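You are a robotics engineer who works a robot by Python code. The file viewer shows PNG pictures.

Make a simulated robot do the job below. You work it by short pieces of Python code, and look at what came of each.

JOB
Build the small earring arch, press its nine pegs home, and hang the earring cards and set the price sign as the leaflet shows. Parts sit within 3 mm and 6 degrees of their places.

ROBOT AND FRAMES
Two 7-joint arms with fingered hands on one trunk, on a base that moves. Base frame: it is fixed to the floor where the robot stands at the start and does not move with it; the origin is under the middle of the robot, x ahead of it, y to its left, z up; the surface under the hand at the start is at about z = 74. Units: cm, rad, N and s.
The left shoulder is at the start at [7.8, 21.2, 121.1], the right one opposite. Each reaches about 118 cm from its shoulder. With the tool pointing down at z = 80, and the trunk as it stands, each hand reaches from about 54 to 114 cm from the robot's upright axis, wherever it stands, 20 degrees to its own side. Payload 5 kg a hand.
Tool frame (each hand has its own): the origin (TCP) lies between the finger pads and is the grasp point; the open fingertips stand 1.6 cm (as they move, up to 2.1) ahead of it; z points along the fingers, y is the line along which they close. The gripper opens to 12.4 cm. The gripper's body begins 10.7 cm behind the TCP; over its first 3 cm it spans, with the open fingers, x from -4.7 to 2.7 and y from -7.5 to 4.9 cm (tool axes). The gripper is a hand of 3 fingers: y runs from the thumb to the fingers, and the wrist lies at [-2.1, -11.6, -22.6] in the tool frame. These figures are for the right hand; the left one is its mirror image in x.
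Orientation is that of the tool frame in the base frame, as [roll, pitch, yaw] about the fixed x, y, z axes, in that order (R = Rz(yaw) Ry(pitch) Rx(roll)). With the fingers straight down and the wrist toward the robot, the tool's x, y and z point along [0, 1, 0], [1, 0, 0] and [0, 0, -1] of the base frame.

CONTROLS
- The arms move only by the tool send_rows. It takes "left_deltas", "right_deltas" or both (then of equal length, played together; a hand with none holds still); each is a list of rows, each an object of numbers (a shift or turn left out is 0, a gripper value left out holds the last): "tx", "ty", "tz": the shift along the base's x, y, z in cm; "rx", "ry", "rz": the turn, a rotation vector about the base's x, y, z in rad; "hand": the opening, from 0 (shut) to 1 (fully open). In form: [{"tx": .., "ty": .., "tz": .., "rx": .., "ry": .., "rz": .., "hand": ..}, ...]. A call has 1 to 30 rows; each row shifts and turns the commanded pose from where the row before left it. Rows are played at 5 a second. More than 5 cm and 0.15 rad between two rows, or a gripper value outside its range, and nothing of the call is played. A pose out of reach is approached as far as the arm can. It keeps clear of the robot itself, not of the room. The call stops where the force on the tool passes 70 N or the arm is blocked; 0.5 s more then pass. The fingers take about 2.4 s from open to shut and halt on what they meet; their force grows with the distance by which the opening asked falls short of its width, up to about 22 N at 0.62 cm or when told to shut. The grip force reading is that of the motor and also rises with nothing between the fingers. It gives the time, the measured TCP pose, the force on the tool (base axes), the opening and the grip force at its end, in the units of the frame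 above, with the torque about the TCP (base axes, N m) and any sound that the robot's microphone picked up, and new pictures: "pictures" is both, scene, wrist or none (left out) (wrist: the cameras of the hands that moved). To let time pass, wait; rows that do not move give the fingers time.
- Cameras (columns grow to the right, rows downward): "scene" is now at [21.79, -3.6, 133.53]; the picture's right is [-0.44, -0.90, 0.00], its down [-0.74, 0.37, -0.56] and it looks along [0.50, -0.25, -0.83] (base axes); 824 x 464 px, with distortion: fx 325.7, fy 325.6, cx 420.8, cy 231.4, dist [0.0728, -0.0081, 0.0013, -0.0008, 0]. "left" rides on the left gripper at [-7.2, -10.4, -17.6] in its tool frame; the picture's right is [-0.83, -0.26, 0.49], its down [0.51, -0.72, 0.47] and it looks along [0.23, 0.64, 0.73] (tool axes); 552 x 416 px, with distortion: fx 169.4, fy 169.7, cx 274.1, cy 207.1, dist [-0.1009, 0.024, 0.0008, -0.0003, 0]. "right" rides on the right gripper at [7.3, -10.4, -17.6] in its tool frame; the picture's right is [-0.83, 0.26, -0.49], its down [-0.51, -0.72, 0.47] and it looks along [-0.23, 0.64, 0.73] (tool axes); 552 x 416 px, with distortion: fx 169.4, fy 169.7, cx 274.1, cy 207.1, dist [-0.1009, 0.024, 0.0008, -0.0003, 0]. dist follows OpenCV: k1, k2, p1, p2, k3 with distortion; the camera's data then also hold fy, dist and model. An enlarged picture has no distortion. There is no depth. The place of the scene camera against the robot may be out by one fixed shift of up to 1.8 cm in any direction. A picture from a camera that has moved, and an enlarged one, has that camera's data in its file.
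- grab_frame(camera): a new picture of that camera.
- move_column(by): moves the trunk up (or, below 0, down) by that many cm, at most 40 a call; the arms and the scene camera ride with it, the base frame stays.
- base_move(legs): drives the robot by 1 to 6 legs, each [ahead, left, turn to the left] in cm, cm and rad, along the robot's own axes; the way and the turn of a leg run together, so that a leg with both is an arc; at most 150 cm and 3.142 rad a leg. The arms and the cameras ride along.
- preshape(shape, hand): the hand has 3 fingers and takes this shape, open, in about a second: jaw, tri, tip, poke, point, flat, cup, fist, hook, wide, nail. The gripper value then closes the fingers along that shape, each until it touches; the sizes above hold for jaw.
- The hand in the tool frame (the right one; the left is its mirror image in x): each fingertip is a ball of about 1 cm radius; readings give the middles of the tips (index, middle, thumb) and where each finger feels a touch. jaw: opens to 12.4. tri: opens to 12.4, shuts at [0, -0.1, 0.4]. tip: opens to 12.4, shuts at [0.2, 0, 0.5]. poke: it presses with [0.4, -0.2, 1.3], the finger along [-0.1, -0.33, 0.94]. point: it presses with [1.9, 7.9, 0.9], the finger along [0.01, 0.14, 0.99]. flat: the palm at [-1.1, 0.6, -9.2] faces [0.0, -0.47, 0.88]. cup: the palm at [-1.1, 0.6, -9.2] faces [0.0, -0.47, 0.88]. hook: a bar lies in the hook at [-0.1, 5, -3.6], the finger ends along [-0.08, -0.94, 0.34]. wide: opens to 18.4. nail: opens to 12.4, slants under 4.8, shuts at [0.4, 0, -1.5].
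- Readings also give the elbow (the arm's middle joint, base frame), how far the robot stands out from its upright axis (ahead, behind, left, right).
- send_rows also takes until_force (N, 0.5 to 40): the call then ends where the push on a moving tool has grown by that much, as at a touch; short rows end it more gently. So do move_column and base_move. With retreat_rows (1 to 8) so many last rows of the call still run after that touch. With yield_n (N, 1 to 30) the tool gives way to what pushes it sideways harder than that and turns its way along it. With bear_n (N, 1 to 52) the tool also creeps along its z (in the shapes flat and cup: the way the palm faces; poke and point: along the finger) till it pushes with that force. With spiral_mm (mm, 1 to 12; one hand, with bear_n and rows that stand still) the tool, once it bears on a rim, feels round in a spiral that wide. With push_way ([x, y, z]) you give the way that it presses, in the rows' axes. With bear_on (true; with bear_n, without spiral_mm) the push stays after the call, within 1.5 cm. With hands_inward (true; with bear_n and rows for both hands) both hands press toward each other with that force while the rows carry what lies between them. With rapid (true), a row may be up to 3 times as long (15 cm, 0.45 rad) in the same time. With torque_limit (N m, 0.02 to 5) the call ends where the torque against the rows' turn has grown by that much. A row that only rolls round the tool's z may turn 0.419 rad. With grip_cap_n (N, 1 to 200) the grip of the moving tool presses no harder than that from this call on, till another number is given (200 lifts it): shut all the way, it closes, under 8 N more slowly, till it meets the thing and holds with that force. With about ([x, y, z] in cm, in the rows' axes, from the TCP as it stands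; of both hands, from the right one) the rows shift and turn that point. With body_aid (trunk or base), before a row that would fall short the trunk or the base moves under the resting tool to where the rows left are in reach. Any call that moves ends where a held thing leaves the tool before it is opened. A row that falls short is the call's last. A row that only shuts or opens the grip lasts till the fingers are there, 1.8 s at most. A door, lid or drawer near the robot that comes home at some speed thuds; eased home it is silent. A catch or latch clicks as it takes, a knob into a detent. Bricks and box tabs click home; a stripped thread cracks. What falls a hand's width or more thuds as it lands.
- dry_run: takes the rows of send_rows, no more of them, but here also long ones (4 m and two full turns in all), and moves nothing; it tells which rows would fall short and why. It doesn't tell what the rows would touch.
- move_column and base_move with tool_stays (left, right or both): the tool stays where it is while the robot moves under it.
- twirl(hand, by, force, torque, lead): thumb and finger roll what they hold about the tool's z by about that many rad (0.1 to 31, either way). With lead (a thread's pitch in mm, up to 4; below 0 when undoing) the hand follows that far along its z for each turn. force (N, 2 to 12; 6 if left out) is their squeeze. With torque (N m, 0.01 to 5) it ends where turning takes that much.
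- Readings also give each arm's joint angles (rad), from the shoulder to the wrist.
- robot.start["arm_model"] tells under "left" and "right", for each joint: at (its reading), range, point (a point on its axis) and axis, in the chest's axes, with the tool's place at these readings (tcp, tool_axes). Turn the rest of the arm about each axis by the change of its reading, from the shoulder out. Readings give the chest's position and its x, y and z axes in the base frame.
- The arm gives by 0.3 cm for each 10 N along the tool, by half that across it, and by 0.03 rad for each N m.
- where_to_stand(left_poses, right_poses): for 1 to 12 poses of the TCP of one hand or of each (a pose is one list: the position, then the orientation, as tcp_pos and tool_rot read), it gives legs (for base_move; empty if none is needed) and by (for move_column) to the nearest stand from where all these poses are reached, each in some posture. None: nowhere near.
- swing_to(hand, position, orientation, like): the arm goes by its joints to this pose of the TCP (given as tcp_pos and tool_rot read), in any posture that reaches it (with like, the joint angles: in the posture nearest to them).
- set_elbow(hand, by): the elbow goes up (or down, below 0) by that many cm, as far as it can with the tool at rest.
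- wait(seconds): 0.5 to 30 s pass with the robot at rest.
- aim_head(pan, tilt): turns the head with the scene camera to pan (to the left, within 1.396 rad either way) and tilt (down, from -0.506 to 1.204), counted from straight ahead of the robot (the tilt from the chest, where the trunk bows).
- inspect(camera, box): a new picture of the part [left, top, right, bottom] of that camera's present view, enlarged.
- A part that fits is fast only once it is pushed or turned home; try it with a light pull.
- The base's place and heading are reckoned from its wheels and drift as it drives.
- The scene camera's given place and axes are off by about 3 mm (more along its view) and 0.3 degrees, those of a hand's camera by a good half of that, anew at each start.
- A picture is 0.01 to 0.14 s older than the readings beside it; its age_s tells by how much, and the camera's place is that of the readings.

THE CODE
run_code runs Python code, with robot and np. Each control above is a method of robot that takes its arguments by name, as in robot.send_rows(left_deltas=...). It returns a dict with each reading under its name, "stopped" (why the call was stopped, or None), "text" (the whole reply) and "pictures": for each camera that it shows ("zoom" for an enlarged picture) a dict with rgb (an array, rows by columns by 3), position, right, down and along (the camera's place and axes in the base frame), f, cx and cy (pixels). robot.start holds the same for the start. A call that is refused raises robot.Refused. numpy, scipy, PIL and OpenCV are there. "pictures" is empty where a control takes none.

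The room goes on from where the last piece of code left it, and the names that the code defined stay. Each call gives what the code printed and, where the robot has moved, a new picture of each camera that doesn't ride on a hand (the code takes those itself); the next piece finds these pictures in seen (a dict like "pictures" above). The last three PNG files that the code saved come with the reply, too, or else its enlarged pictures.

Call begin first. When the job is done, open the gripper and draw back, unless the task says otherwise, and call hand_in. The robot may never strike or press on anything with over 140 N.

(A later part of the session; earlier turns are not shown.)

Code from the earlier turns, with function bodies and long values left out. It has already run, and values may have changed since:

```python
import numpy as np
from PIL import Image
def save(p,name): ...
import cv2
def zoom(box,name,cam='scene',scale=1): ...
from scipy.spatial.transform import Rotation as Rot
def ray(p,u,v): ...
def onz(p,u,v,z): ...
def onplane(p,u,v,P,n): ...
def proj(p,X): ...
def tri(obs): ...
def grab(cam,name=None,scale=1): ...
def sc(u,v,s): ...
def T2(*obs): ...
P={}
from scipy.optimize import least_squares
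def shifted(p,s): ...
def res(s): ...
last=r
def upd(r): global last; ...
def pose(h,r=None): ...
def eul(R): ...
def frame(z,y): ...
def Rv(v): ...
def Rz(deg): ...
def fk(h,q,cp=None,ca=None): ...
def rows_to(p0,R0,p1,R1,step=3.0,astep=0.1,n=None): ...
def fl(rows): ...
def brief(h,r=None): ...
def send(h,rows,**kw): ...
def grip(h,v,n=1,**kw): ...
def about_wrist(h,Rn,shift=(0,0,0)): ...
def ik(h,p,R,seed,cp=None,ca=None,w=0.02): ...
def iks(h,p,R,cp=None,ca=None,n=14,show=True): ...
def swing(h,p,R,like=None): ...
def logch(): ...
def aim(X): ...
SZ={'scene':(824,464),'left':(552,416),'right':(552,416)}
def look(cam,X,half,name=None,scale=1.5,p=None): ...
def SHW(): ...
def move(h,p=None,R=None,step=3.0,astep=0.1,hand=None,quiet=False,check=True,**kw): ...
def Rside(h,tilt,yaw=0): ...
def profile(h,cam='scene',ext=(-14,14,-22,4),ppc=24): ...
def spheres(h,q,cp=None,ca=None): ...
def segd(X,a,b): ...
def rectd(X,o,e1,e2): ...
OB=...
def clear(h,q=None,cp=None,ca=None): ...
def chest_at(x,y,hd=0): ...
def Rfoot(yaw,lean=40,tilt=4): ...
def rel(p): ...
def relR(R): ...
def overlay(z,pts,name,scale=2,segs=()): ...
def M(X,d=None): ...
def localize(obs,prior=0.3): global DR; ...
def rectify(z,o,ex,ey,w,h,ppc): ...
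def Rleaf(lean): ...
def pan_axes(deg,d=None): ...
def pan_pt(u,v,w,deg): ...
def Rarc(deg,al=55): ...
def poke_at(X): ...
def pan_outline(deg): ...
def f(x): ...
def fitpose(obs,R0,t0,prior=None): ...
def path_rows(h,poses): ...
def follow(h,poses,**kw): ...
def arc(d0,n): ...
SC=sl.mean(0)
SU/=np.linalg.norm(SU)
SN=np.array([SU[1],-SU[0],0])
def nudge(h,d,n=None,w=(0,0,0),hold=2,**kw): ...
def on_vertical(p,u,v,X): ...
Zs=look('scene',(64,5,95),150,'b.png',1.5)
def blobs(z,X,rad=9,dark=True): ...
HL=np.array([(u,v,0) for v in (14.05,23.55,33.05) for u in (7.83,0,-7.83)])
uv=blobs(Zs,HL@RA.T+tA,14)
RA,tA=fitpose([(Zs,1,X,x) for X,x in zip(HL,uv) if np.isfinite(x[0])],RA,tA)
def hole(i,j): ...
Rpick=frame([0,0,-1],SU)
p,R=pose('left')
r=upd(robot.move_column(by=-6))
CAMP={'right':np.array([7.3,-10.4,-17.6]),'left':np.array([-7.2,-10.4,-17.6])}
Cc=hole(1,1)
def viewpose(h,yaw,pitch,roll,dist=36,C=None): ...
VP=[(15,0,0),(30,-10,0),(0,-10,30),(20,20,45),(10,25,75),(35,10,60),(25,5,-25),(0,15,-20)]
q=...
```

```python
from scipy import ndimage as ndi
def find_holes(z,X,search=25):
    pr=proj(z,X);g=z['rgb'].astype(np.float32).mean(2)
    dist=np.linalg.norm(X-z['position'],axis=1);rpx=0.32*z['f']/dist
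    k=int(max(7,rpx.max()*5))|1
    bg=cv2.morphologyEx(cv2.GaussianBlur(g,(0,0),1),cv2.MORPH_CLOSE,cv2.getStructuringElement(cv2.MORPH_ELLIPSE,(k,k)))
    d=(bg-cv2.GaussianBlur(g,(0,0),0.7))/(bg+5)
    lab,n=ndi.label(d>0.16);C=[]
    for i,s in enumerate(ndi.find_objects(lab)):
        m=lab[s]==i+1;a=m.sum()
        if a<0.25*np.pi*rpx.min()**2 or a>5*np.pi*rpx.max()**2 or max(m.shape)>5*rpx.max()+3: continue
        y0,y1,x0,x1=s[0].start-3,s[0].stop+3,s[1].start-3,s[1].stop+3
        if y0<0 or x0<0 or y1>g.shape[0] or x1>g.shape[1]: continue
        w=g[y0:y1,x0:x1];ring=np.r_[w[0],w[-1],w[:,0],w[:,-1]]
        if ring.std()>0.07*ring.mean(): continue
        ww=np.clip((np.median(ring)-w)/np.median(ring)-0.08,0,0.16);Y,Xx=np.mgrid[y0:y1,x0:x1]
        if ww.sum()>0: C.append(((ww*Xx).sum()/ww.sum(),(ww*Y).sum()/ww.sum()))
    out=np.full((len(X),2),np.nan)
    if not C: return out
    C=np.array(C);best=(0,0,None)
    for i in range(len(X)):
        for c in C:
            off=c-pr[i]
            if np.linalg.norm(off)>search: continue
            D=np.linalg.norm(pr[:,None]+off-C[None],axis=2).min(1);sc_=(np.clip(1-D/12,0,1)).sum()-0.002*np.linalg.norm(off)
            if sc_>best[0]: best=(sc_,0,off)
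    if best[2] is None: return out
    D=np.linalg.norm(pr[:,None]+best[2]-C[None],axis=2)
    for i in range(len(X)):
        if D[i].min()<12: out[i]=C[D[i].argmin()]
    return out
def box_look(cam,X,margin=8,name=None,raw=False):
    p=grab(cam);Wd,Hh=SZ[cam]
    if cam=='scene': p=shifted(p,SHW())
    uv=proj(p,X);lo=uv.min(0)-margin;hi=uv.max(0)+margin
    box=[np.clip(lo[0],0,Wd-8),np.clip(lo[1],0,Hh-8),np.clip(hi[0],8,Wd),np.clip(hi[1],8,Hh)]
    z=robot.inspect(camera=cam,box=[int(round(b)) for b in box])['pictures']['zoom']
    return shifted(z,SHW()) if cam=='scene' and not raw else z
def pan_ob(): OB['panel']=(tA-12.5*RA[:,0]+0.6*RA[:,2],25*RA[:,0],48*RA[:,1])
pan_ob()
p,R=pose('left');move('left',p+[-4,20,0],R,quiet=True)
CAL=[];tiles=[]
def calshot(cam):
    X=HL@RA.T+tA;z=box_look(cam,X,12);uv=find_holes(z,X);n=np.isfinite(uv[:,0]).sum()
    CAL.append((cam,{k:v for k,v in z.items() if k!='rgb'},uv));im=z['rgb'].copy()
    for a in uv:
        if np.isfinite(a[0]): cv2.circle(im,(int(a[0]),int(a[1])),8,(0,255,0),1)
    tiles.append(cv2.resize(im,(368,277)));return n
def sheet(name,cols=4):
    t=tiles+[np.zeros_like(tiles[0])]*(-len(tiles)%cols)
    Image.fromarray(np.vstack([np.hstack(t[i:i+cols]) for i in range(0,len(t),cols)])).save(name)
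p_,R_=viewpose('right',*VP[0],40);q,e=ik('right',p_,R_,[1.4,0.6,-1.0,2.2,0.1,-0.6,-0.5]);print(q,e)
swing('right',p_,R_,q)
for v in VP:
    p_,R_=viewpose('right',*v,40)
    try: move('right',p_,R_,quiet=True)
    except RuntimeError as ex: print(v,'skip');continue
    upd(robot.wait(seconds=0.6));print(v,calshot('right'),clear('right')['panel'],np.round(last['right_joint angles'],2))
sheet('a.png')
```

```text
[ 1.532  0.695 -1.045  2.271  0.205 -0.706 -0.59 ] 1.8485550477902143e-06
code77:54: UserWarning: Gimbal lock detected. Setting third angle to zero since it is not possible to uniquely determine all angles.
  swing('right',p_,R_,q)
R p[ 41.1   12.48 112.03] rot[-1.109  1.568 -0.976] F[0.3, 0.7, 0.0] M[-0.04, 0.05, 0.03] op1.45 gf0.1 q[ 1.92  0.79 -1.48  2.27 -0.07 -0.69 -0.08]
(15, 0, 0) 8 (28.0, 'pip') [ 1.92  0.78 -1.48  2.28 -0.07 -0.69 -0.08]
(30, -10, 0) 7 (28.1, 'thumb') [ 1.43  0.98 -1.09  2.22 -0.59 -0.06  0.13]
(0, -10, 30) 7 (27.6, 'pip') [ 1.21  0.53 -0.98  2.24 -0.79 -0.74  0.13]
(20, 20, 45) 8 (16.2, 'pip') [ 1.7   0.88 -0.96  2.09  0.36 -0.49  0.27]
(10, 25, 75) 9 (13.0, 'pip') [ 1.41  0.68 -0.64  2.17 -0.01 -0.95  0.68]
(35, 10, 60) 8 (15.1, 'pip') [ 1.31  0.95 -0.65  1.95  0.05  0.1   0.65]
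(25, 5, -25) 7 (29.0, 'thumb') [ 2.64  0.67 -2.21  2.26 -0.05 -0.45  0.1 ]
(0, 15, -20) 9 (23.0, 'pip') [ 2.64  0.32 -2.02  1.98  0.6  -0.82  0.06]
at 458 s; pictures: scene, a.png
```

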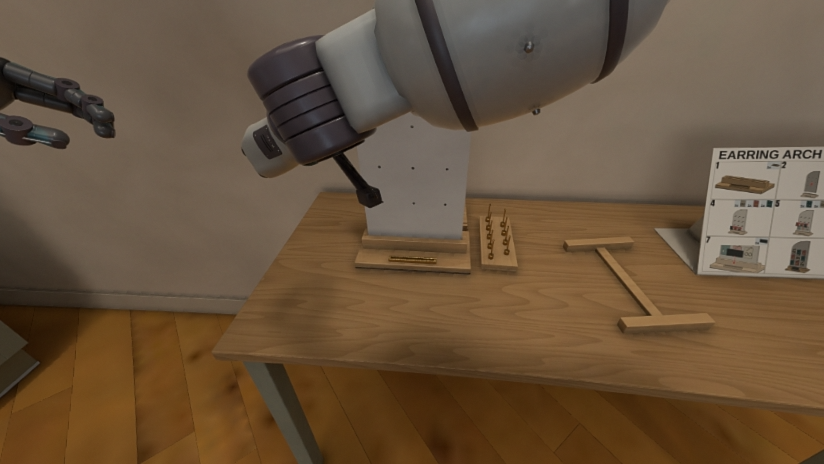

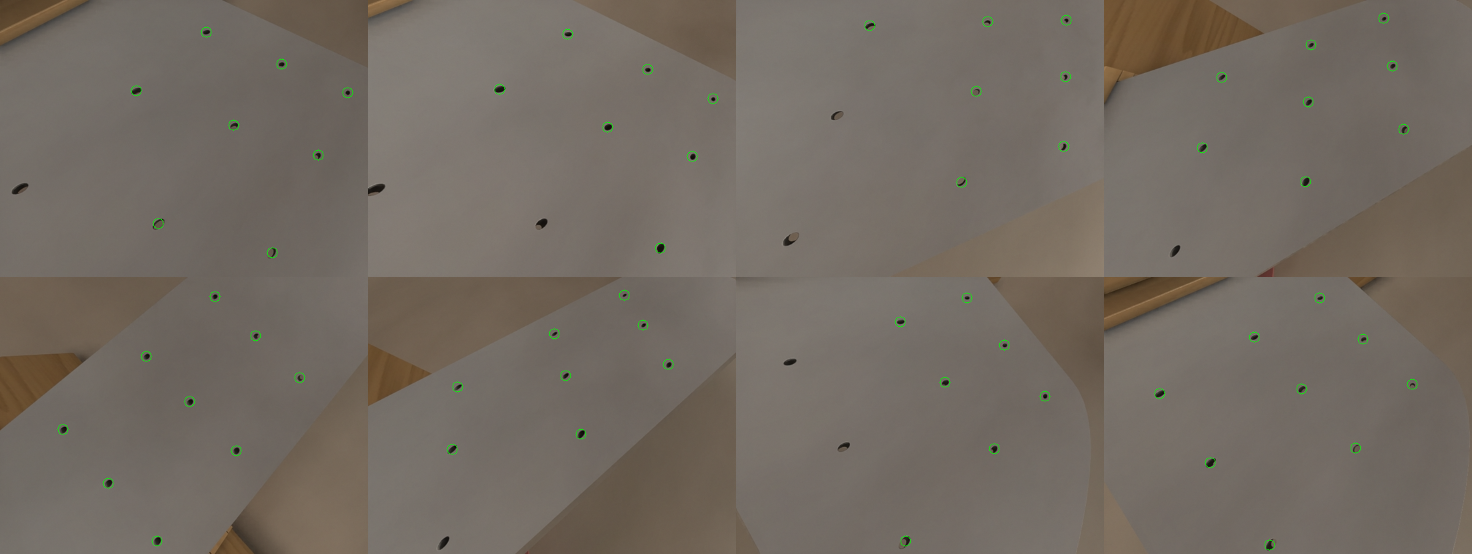

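```python
import warnings;warnings.filterwarnings('ignore')
p,R=pose('right');move('right',p+[-10,-20,-4],R,quiet=True)
q,e=ik('right',np.array([42,-30,98.]),Rpick,[1.44,0.82,-1.16,1.48,1.72,-1.1,-1.02]);print(q,e)
swing('right',(42,-30,98),Rpick,q)
tiles=[]
for X in [(64,5,100),(64,25,95),(64,-15,105)]:
    aim(X);print('scene',calshot('scene'))
upd(robot.preshape(shape='tip',hand='left'));grip('left',0.13,2)
VPL=[(-10,15,0),(-25,25,0),(-30,10,-30),(-10,30,-25),(-20,25,35),(0,15,60),(-35,20,60),(5,0,10)]
p_,R_=viewpose('left',*VPL[0],40);o=iks('left',p_,R_,show=8);print(p_);brief('left')
```

```text
[ 1.731  1.053 -0.982  1.513  1.926 -1.483 -1.032] 1.81728178117254e-06
R p[ 42.02 -29.98  97.93] rot[3.135 0.002 3.015] F[-0.2, -0.1, 0.2] M[0.0, 0.0, 0.01] op1.45 gf0.1 q[ 1.74  1.06 -1.    1.51  1.94 -1.48 -1.04]
scene 9
scene 9
scene 9
 m0.31 [ 0.8   0.38 -0.53  2.2   2.52  1.38 -0.84] elb [-8. 45. 76.] wr [19. 18. 98.]
 m0.31 [ 0.7   0.2  -0.38  2.2   2.48  1.25 -1.01] elb [-12.  37.  73.] wr [19. 18. 98.]
 m0.31 [ 0.89  0.51 -0.66  2.2  -0.57 -1.47  2.45] elb [-5. 50. 79.] wr [19. 18. 98.]
 m0.31 [ 0.81  0.41 -0.56  2.2  -0.61 -1.4   2.34] elb [-8. 46. 76.] wr [19. 18. 98.]
 m0.31 [ 0.75  0.3  -0.46  2.2  -0.64 -1.32  2.23] elb [-10.  41.  74.] wr [19. 18. 98.]
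 m0.31 [ 0.64  0.01 -0.26  2.2  -0.69 -1.11  1.95] elb [-15.  28.  71.] wr [19. 18. 98.]
 m0.29 [ 0.88  0.5  -0.65  2.2   2.57  1.46 -0.71] elb [-5. 50. 79.] wr [19. 18. 98.]
 m0.09 [ 0.59 -0.31 -0.07  2.2  -0.66 -0.89  1.62] elb [-17.  14.  73.] wr [19. 18. 98.]
[44.034 22.508 94.053]
L p[ 39.86  47.34 117.87] rot[3.133 1.112 1.468] F[0.2, 0.2, 0.2] M[0.0, 0.01, 0.02] op1.47 gf0.1 q[ 1.19  1.26 -0.26  1.66 -0.97  1.08 -2.66]
at 471 s; pictures: scene, 524_zoom.png, 527_zoom.png, 530_zoom.png
```

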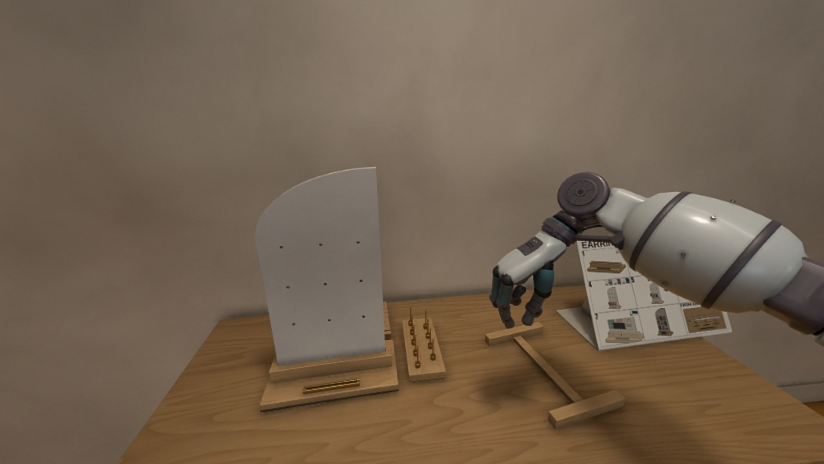

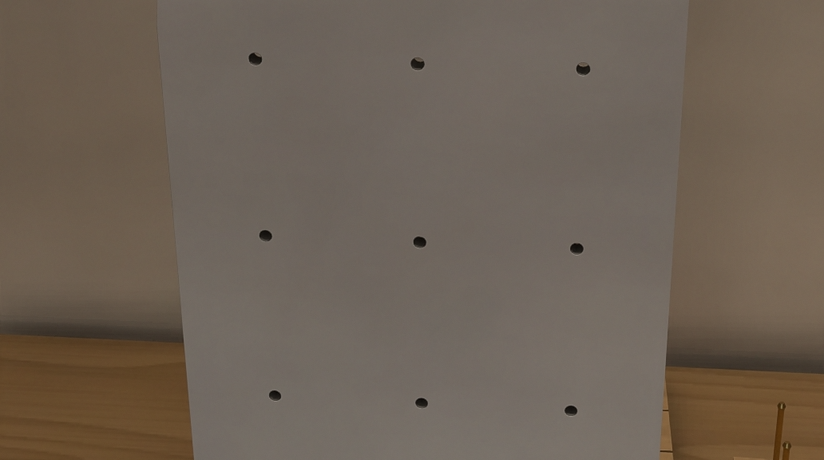

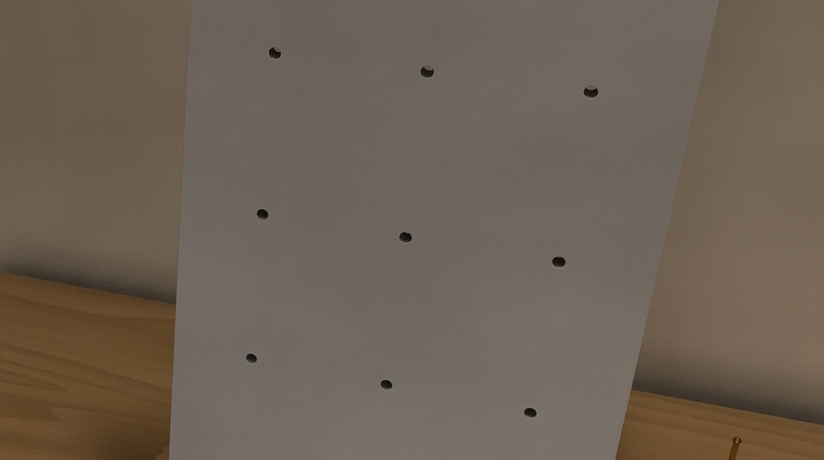

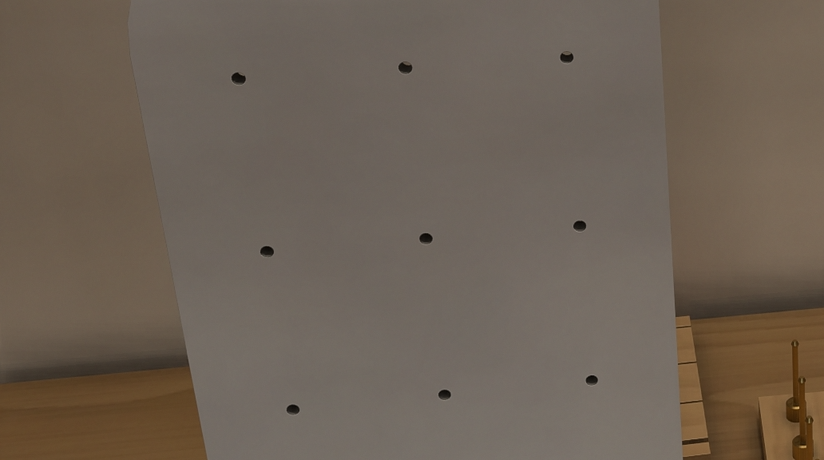

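```python
p_,R_=viewpose('left',*VPL[1],40);q,e=ik('left',p_,R_,[1.0,0.6,-0.7,2.1,2.5,1.4,-0.6]);print(q,e,p_)
swing('left',p_,R_,q)
tiles=[]
for v in VPL[1:]+VPL[:1]:
    p_,R_=viewpose('left',*v,40)
    try: move('left',p_,R_,quiet=True)
    except RuntimeError as ex: print(v,'skip');continue
    upd(robot.wait(seconds=0.6));print(v,calshot('left'),clear('left')['panel'],clear('left')['table'],np.round(last['left_joint angles'],2))
sheet('a.png')
```

```text
[ 0.885 -0.401  0.23   2.182  2.862  1.187 -2.154] 0.07273144766588034 [48.631 27.51  98.389]
L p[48.48 27.54 98.34] rot[3.132 1.138 2.572] F[0.8, 0.3, -0.1] M[0.02, -0.01, 0.03] op1.55 gf0.1 q[ 2.48  0.89 -2.34  2.18  0.13 -1.23 -2.97]
(-25, 25, 0) 8 (22.1, 'pip') (23.5, 'pip') [ 2.48  0.89 -2.33  2.18  0.15 -1.22 -2.98]
(-30, 10, -30) 7 (21.0, 'pip') (9.8, 'pip') [ 2.15  0.87 -2.17  2.13 -0.   -1.15 -2.46]
(-10, 30, -25) 7 (27.8, 'pip') (21.3, 'pip') [ 2.33  0.63 -1.99  2.26  0.76 -1.72 -2.58]
(-20, 25, 35) skip
(0, 15, 60) skip
(-35, 20, 60) 9 (15.0, 'pip') (27.9, 'fore0') [ 2.55  0.93 -2.42  1.74 -1.03 -0.78 -2.94]
(5, 0, 10) skip
(-10, 15, 0) 8 (25.0, 'pip') (18.5, 'pip') [ 2.18  0.7  -2.18  2.2   0.05 -1.79 -2.75]
at 490 s; pictures: scene, a.png
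```

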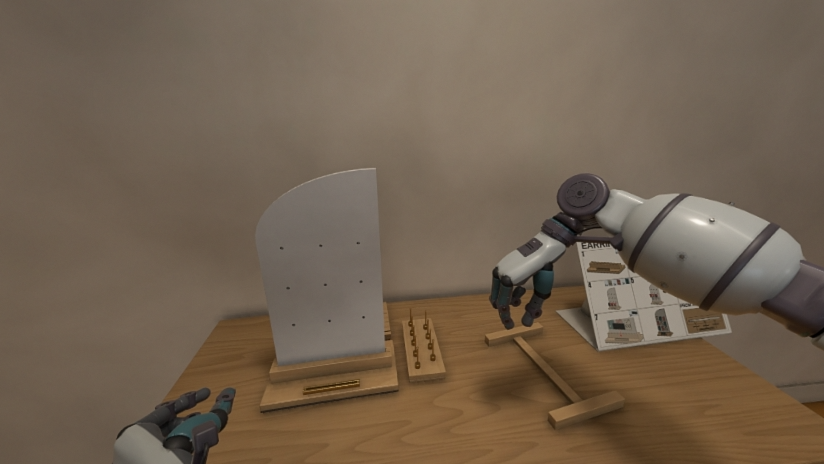

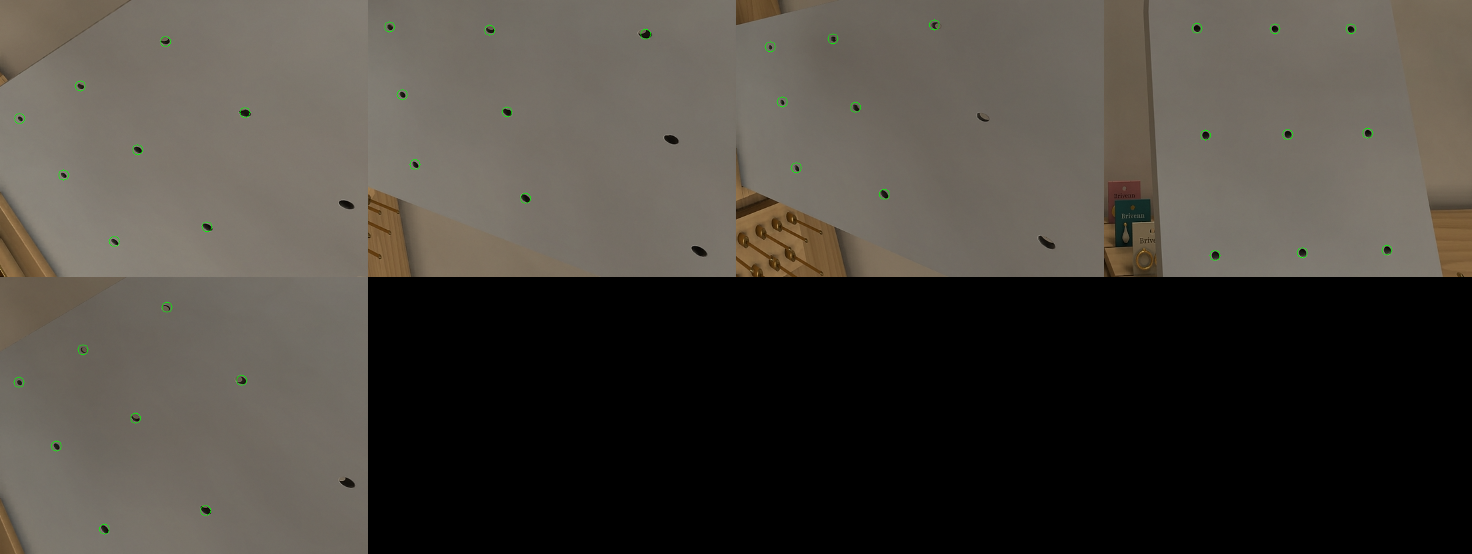

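```python
DC={'left':np.zeros(6),'right':np.zeros(6),'scene':np.zeros(6)};SH2=np.zeros(3)
def fixcam(z,cam,dc=None,sh=None):
    dc=DC[cam] if dc is None else dc
    C=np.stack([z['right'],z['down'],z['along']],1);q=dict(z)
    Cn=C@Rv(dc[:3]);q['right'],q['down'],q['along']=Cn.T
    q['position']=np.array(z['position'])+C@dc[3:]+((SH2 if sh is None else sh) if cam=='scene' else 0)
    return q
def bres(x,detail=False):
    R=Rv(x[:3])@RA;t=tA+x[3:6];H=np.array([(u*(1+x[6]),23.55+(v-23.55)*(1+x[7]),0) for u,v,_ in HL])@R.T+t
    dc={'right':x[8:14],'left':x[14:20],'scene':x[20:26]};out=[]
    for cam,z,uv in CAL:
        zz=fixcam(z,cam,dc[cam],x[26:29]);e=[]
        for X,a in zip(H,uv):
            if np.isfinite(a[0]):
                o,d=ray(zz,*a);v=X-o;e.append(v-d*(v@d))
        out+=list(np.ravel(e))
        if detail: print(cam,np.mean(e,0).round(3),np.sqrt((np.array(e)**2).sum(1).mean()).round(3))
    pr=[]
    for k in (8,14,20): pr+=list(x[k:k+3]/np.radians(0.25)*0.1)+list(x[k+3:k+6]/0.25*0.1)
    return np.array(out+pr+list(x[26:29]/0.7*0.1))
print('before');_=bres(np.zeros(29),True)
s=least_squares(bres,np.zeros(29),loss='soft_l1',f_scale=0.08);x=s.x
print('after');_=bres(x,True)
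print('spacing',7.83*(1+x[6]),9.5*(1+x[7]))
for nm,k in (('right',8),('left',14),('scene',20)): print(nm,np.degrees(x[k:k+3]).round(2),x[k+3:k+6].round(2))
print(x[26:29],Rv(x[:3])@RA,tA+x[3:6])
```

```text
before
right [-0.029  0.265 -0.051] 0.285
right [-0.08   0.185  0.063] 0.22
right [ 0.054  0.264 -0.104] 0.32
right [0.091 0.131 0.277] 0.33
right [0.145 0.072 0.292] 0.341
right [ 0.102 -0.05   0.237] 0.271
right [-0.09   0.207 -0.247] 0.345
right [ 0.     0.34  -0.181] 0.396
scene [0.094 0.266 0.162] 0.328
scene [0.044 0.344 0.035] 0.351
scene [0.136 0.182 0.257] 0.345
left [0.242 0.198 0.24 ] 0.413
left [0.201 0.238 0.174] 0.382
left [0.302 0.249 0.439] 0.6
left [0.312 0.144 0.281] 0.459
left [0.145 0.274 0.155] 0.394
after
right [-0.001  0.008  0.021] 0.04
right [-0.045  0.045  0.212] 0.226
right [ 0.021 -0.067 -0.089] 0.133
right [ 0.015 -0.015  0.018] 0.037
right [-0.035 -0.005 -0.062] 0.077
right [ 0.027 -0.04   0.004] 0.058
right [-0.032  0.06  -0.078] 0.108
right [-0.054 -0.005 -0.126] 0.148
scene [ 0.002 -0.001  0.005] 0.011
scene [-0.004  0.005 -0.009] 0.014
scene [ 0.001 -0.004  0.004] 0.013
left [-0.03  -0.039 -0.004] 0.058
left [-0.058 -0.1    0.058] 0.134
left [0.1   0.009 0.201] 0.231
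left [0.093 0.06  0.068] 0.136
left [ 0.016  0.057 -0.051] 0.1
spacing 7.789691063356828 9.499586593169724
right [0.08 0.08 0.05] [ 0.03 -0.18  0.11]
left [ 0.07  0.06 -0.04] [ 0.22 -0.06  0.17]
scene [ 0.08 -0.14  0.19] [-0.07 -0.04  0.22]
[-0.118 -0.032 -0.092] [[ 0.134 -0.004  0.991]
 [ 0.991  0.002 -0.134]
 [-0.001  1.     0.004]] [63.963  5.255 76.392]
at 490 s; pictures: none, as the robot has not moved
```

```python
DC['right'],DC['left'],DC['scene'],SH2=x[8:14].copy(),x[14:20].copy(),x[20:26].copy(),x[26:29].copy()
RA=Rv(x[:3])@RA;tA=tA+x[3:6];HL[:,0]*=7.8/7.83
def hole(i,j): return RA@HL[3*i+j]+tA
def cal(z,cam):
    if cam=='scene': z=shifted(z,SHW())
    return fixcam(z,cam)
def savez(z,name,scale):
    im=Image.fromarray(z['rgb']);im.resize((int(im.width*scale),int(im.height*scale)),Image.LANCZOS).save(name)
def cgrab(cam): return cal(grab(cam),cam)
def insp(cam,box):
    Wd,Hh=SZ[cam];box=[np.clip(box[0],0,Wd-8),np.clip(box[1],0,Hh-8),np.clip(box[2],8,Wd),np.clip(box[3],8,Hh)]
    return cal(robot.inspect(camera=cam,box=[int(round(b)) for b in box])['pictures']['zoom'],cam)
def look(cam,X,half,name=None,scale=1.5):
    Wd,Hh=SZ[cam];u,v=proj(cgrab(cam),[X])[0];hh=half*Hh/Wd
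    z=insp(cam,[u-half,v-hh,u+half,v+hh])
    if name: savez(z,name,scale)
    return z
def box_look(cam,X,margin=8):
    uv=proj(cgrab(cam),X);return insp(cam,np.r_[uv.min(0)-margin,uv.max(0)+margin])
def swing2(h,p,R,seed):
    q,e=ik(h,np.array(p,float),R,seed)
    if e>0.01: raise RuntimeError('ik %s %s'%(q,e))
    return swing(h,p,R,q)
def loc_panel(cam='scene',idx=None,full=False):
    global RA,tA,SU,SN
    idx=list(range(9)) if idx is None else idx
    X=HL[idx]@RA.T+tA;z=box_look(cam,X,15);uv=find_holes(z,X,45)
    ob=[(z,1,a,b) for a,b in zip(HL[idx],uv) if np.isfinite(b[0])];print(len(ob),'holes',end=' ')
    RA,tA=fitpose(ob,RA,tA,prior=None if full else np.array([30,30,3,0.01,0.01,1.0]))
    SU=RA[:,0]*[1,1,0];SU/=np.linalg.norm(SU);SN=np.array([SU[1],-SU[0],0]);pan_ob();return z
def Rbrace(al=57):
    a=np.radians(al);return frame(-RA[:,1]*np.cos(a)-RA[:,0]*np.sin(a),RA[:,2])
p,R=pose('left');move('left',p+[-4,8,12],R,quiet=True)
swing2('left',(40,22,124),Rbrace(),[1.88,0.83,-1.31,1.77,-1.58,0.52,-1.93])
upd(robot.preshape(shape='jaw',hand='left'));grip('left',0.35,2)
r=upd(robot.base_move(legs=[[12,-2,0]]));print(r['robot x, y, heading'],r['stopped'])
aim((62,0,92));loc_panel();print(tA);brief('right');brief('left')
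Za=look('right',M(P['pegL3'])+[2,-1,-3],70);overlay(Za,[M(P[k]) for k in P if 'peg' in k],'a.png')
Zs=look('scene',M(P['pegL3'])+[4,-2,-3],68);overlay(Zs,[M(P[k]) for k in P if 'peg' in k],'b.png',1.5)
```

```text
L p[ 40.07  21.91 123.99] rot[3.133 0.998 1.429] F[0.8, 0.0, -0.5] M[-0.02, 0.0, 0.03] op1.55 gf0.1 q[ 2.17  1.17 -1.3   1.94 -1.2   0.76 -2.18]
[-19.23, 5.64, -0.016] None
9 holes rms 0.012 drot [-0.01  0.01 -0.11] dt [ 0.16 -0.1  -0.01]
[64.124  5.152 76.378]
R p[ 54.1  -32.1   97.97] rot[3.139 0.002 3.013] F[1.1, -0.6, 0.6] M[-0.02, 0.0, -0.01] op1.45 gf0.0 q[ 1.73  1.05 -0.98  1.52  1.93 -1.48 -1.03]
L p[ 52.01  19.76 123.98] rot[3.133 0.998 1.427] F[1.1, -0.1, 0.3] M[-0.01, -0.02, 0.0] op4.47 gf0.1 q[ 2.17  1.17 -1.3   1.94 -1.2   0.76 -2.18]
at 502 s; pictures: scene, a.png, b.png
```

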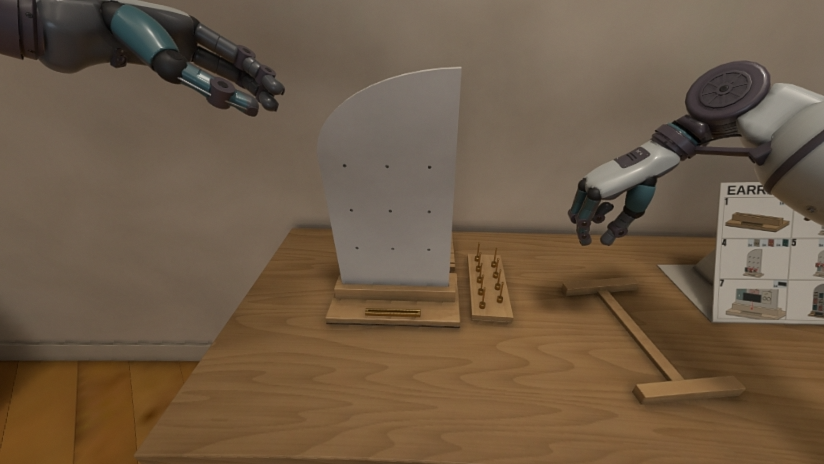

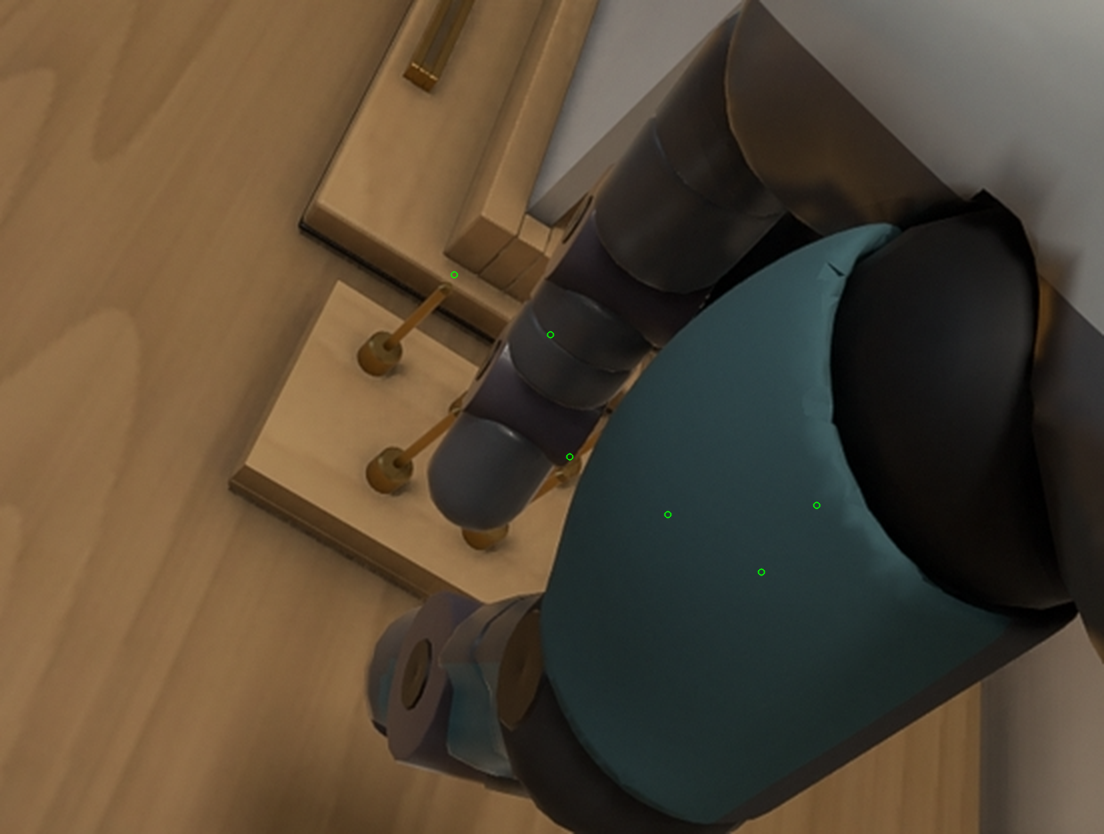

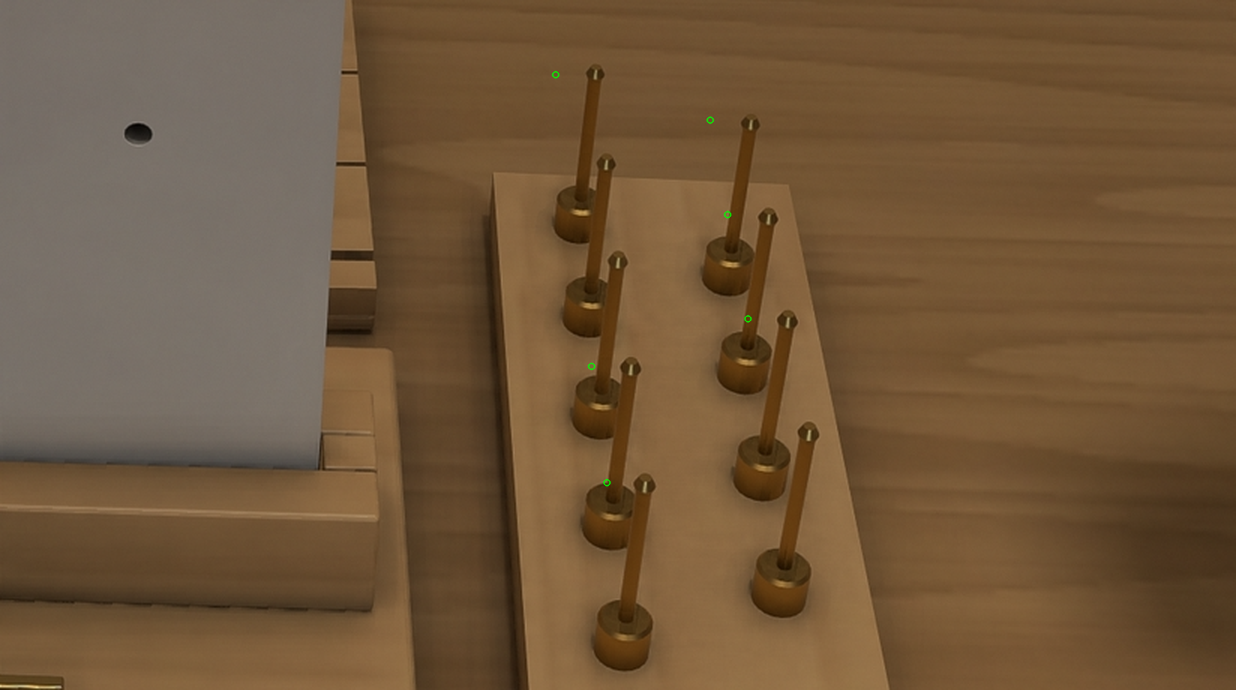

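```python
tipsS={'L0':(595,73),'L1':(605,163),'L2':(617,260),'L3':(630,367),'L4':(644,484),'R0':(750,123),'R1':(767,217),'R2':(787,319),'R3':(808,432)}
X,e=T2((Zs,1.5,*tipsS['L4']),(Za,2,446,289));print(X,e)
PG={k:onz(Zs,*sc(*v,1.5),X[2]) for k,v in tipsS.items()}
Zs_pegs=Zs
move('right',(70,-17,96),Rpick);print(clear('right'))
Za=box_look('right',np.array(list(PG.values())+[v-[0,0,6] for v in PG.values()]),6);overlay(Za,list(PG.values()),'a.png')
```

```text
[ 58.742 -14.542  82.072] [0.018, 0.018]
R p[ 69.86 -17.04  95.92] rot[3.138 0.    3.013] F[0.0, -0.2, -0.6] M[0.03, -0.02, -0.03] op1.45 gf0.1 q[ 1.87  0.6  -1.06  1.06  1.78 -1.47 -1.06]
{'leaf': (30.2, 'fore15'), 'wall': (14.7, 'fore0'), 'table': (23.7, 'pip'), 'panel': (6.5, 'pip')}
at 504 s; pictures: scene, a.png
```

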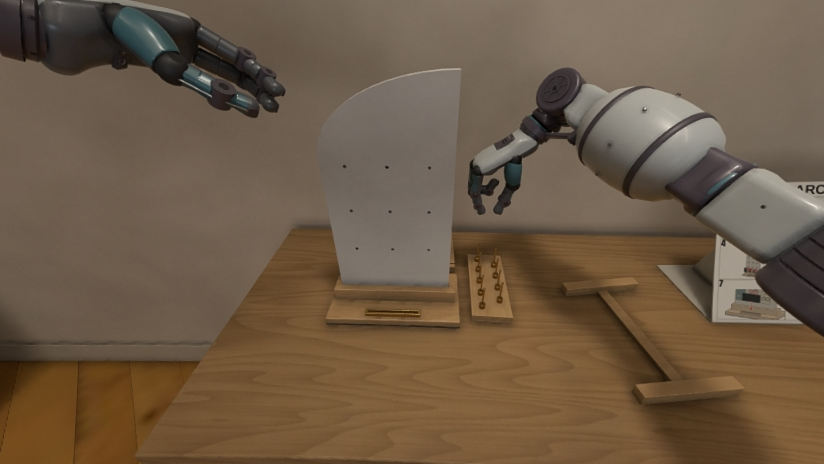

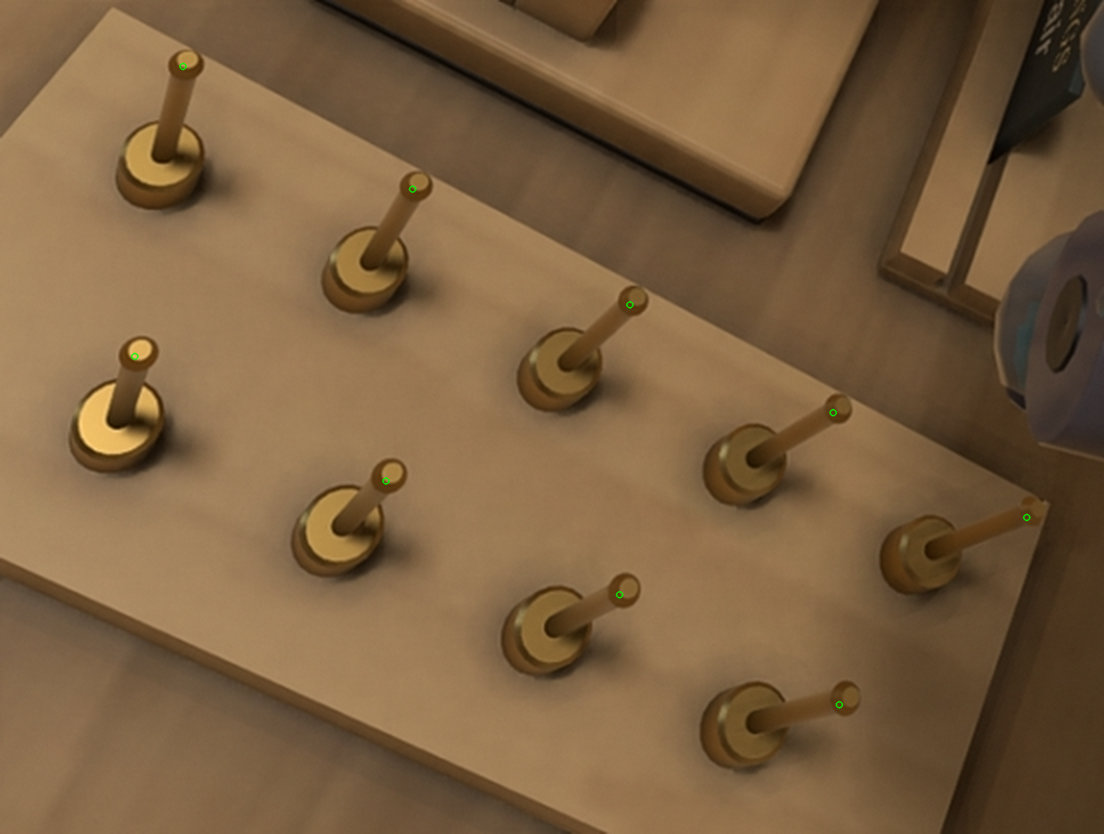

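```python
tipsR={'L4':(186,65),'L3':(416,187),'L2':(633,301),'L1':(838,409),'L0':(1032,513),'R3':(139,354),'R2':(389,476),'R1':(624,591),'R0':(845,698)}
for k in tipsS:
    PG[k],e=T2((Zs_pegs,1.5,*tipsS[k]),(Za,2,*tipsR[k]));print(k,PG[k].round(2),e)
cl=T2((Zs_pegs,1.5,626,617),(Za,2,161,155));print('collar top',cl)
ZT=np.mean([v[2] for v in PG.values()]);print(ZT)
print(last['right_fingertips'])
def tipmid(h): 
    f=np.array(last[h+'_fingertips']);return (f[0]+f[2])/2
def goto(h,p,R,tol=0.08,n=2,**kw):
    r=move(h,p,R,quiet=True,**kw)
    for i in range(n):
        if r['stopped']: break
        p0,R0=pose(h);d=np.array(p)-p0;w=Rot.from_matrix(R@R0.T).as_rotvec()
        if np.linalg.norm(d)<tol*1.6 and np.linalg.norm(w)<0.012: break
        r=nudge(h,d*0.8,n=1,w=w*0.8,hold=1)
    return r
off=np.array([0.12,-0.05,0.42])
G=PG['L4']*[1,1,0]+[0,0,cl[0][2]+1.0]
goto('right',G-Rpick@off+[0,0,6.5],Rpick);brief('right')
r=goto('right',G-Rpick@off,Rpick,step=1,until_force=3);brief('right')
Za=look('right',G,30,'a.png',1.4);Zs=look('scene',G+[0,0,1],45,'b.png',1.2)
```

```text
L0 [ 75.37 -17.27  82.09] [0.063, 0.063]
L1 [ 71.21 -16.56  82.08] [0.053, 0.053]
L2 [ 67.06 -15.89  82.09] [0.04, 0.04]
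L3 [ 62.91 -15.22  82.07] [0.032, 0.032]
L4 [ 58.75 -14.53  82.06] [0.025, 0.025]
R0 [ 72.6  -21.06  82.1 ] [0.066, 0.066]
R1 [ 68.47 -20.38  82.07] [0.042, 0.042]
R2 [ 64.31 -19.71  82.09] [0.038, 0.038]
R3 [ 60.16 -19.03  82.06] [0.031, 0.031]
collar top (array([ 58.735, -14.56 ,  77.454]), [0.029, 0.029])
82.07918917806192
[[0.29, 1.78, 0.5], [-1.31, -0.38, -5.69], [-0.03, -1.9, 0.4]]
R p[ 58.75 -14.72  85.26] rot[-3.139  0.     3.011] F[0.2, 0.2, -0.8] M[0.02, -0.01, -0.02] op1.45 gf0.1 q[ 1.64  0.79 -1.07  1.5   1.73 -1.27 -0.9 ]
R p[ 58.84 -14.59  78.81] rot[3.137 0.    3.009] F[0.1, -0.1, -0.3] M[-0.02, -0.01, -0.01] op1.45 gf0.1 q[ 1.57  0.77 -1.09  1.45  1.7  -1.2  -0.96]
at 511 s; pictures: scene, a.png, b.png
```

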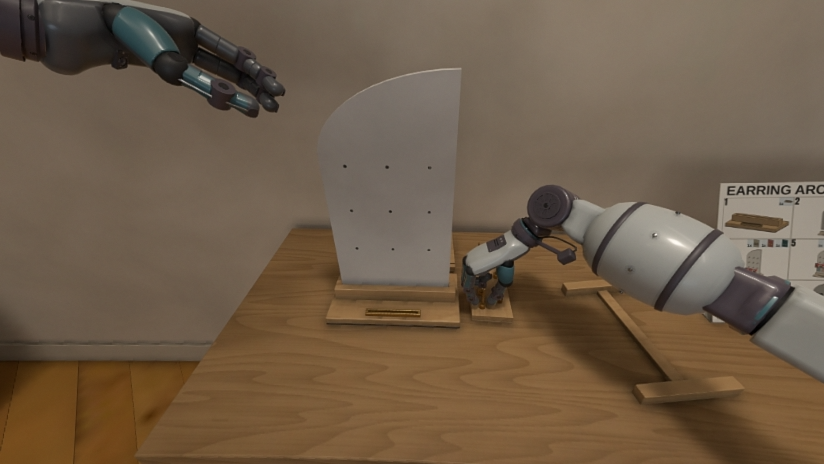

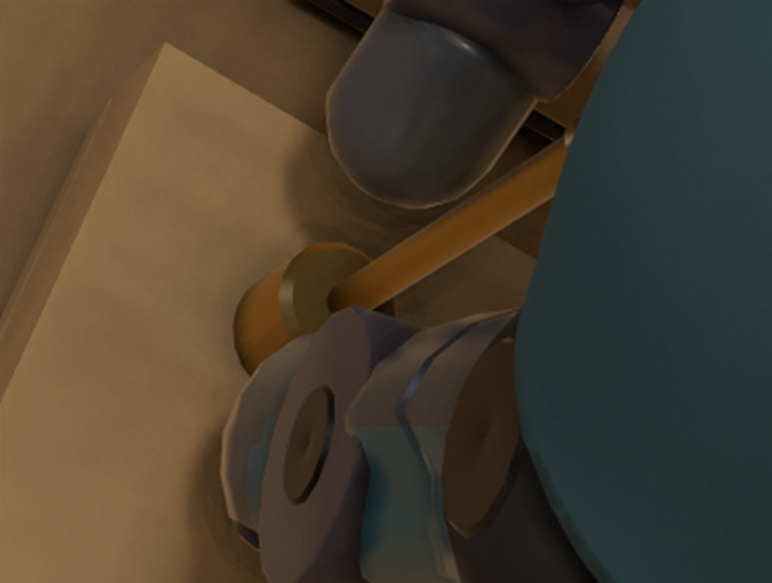

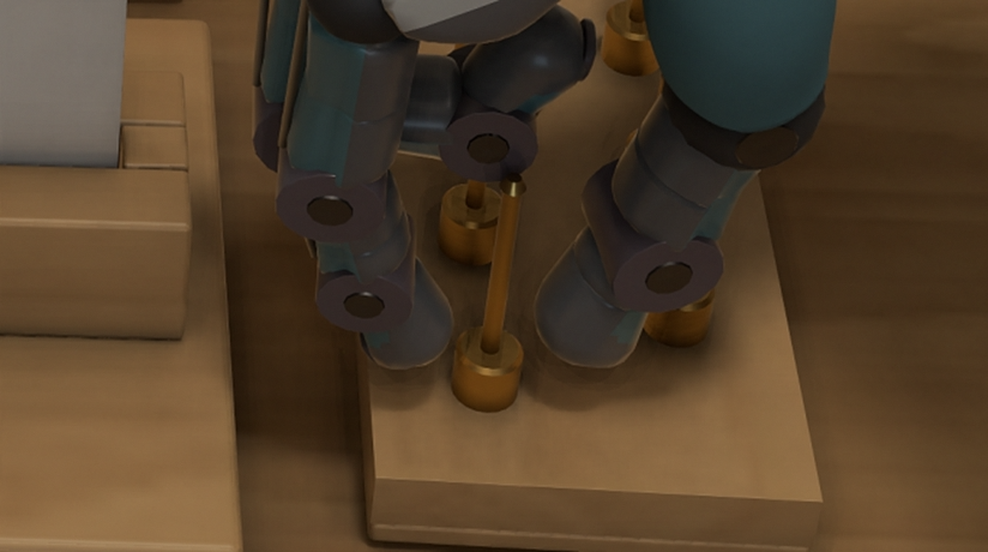

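```python
X,e=T2((Za,1.4,410,122),(Zs,1.2,407,325));C,e2_=T2((Za,1.4,341,300),(Zs,1.2,490,348));p,R=pose('right')
print(R.T@(X-p),e,R.T@(C-p),e2_,last['right_fingertips'])
r=send('right',[{'hand':0.0},{},{},{}],grip_cap_n=8);brief('right');print(last['right_fingertips'])
Zs=look('scene',G+[0,0,1],45,'b.png',1.2)
for i in range(4):
    r=nudge('right',[0,0,0.4],n=2,hold=2);print(r['right_tcp_pos'],r.get('right_mean force'))
r=nudge('right',[0,0,1.5],n=3,hold=2);brief('right');print(last['right_fingertips'])
Za=look('right',G+[0,0,2],30,'a.png',1.4);Zs=look('scene',G+[0,0,3],45,'c.png',1.2)
```

```text
[0.43  1.864 0.393] [0.071, 0.071] [0.257 0.071 1.166] [0.076, 0.076] [[0.29, 1.78, 0.5], [-1.31, -0.38, -5.69], [-0.03, -1.9, 0.4]]
R p[ 58.85 -14.57  78.81] rot[ 3.137 -0.001  3.009] F[-1.6, -0.2, 0.6] M[-0.01, -0.02, 0.03] op0.0 gf3.2 q[ 1.57  0.77 -1.09  1.45  1.7  -1.2  -0.96] right_touch:[[0.0, 0.23, 0.58], None, [-0.06, -0.18, 0.4]]
[[0.41, 0.96, 0.47], [-1.35, -0.37, -6.73], [0.04, -1.02, 0.26]]
[58.83, -14.54, 79.43] [0.01, 0.14, -0.12]
[58.76, -14.41, 79.72] [0.12, 0.16, -0.17]
[58.63, -14.56, 80.17] [-0.01, 0.17, -0.13]
[58.76, -14.46, 80.42] [-0.5, -0.43, -0.57]
R p[ 58.71 -14.53  82.03] rot[3.137 0.    3.009] F[0.1, 0.4, -0.4] M[0.01, -0.01, 0.01] op0.0 gf3.9 q[ 1.61  0.79 -1.1   1.48  1.72 -1.23 -0.93] right_touch:[[-0.01, 0.13, 0.51], None, [-0.06, -0.2, 0.41]]
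[[0.28, 0.9, 0.51], [-1.26, -0.31, -6.64], [0.04, -1.02, 0.26]]
at 518 s; pictures: scene, b.png, a.png, c.png
```

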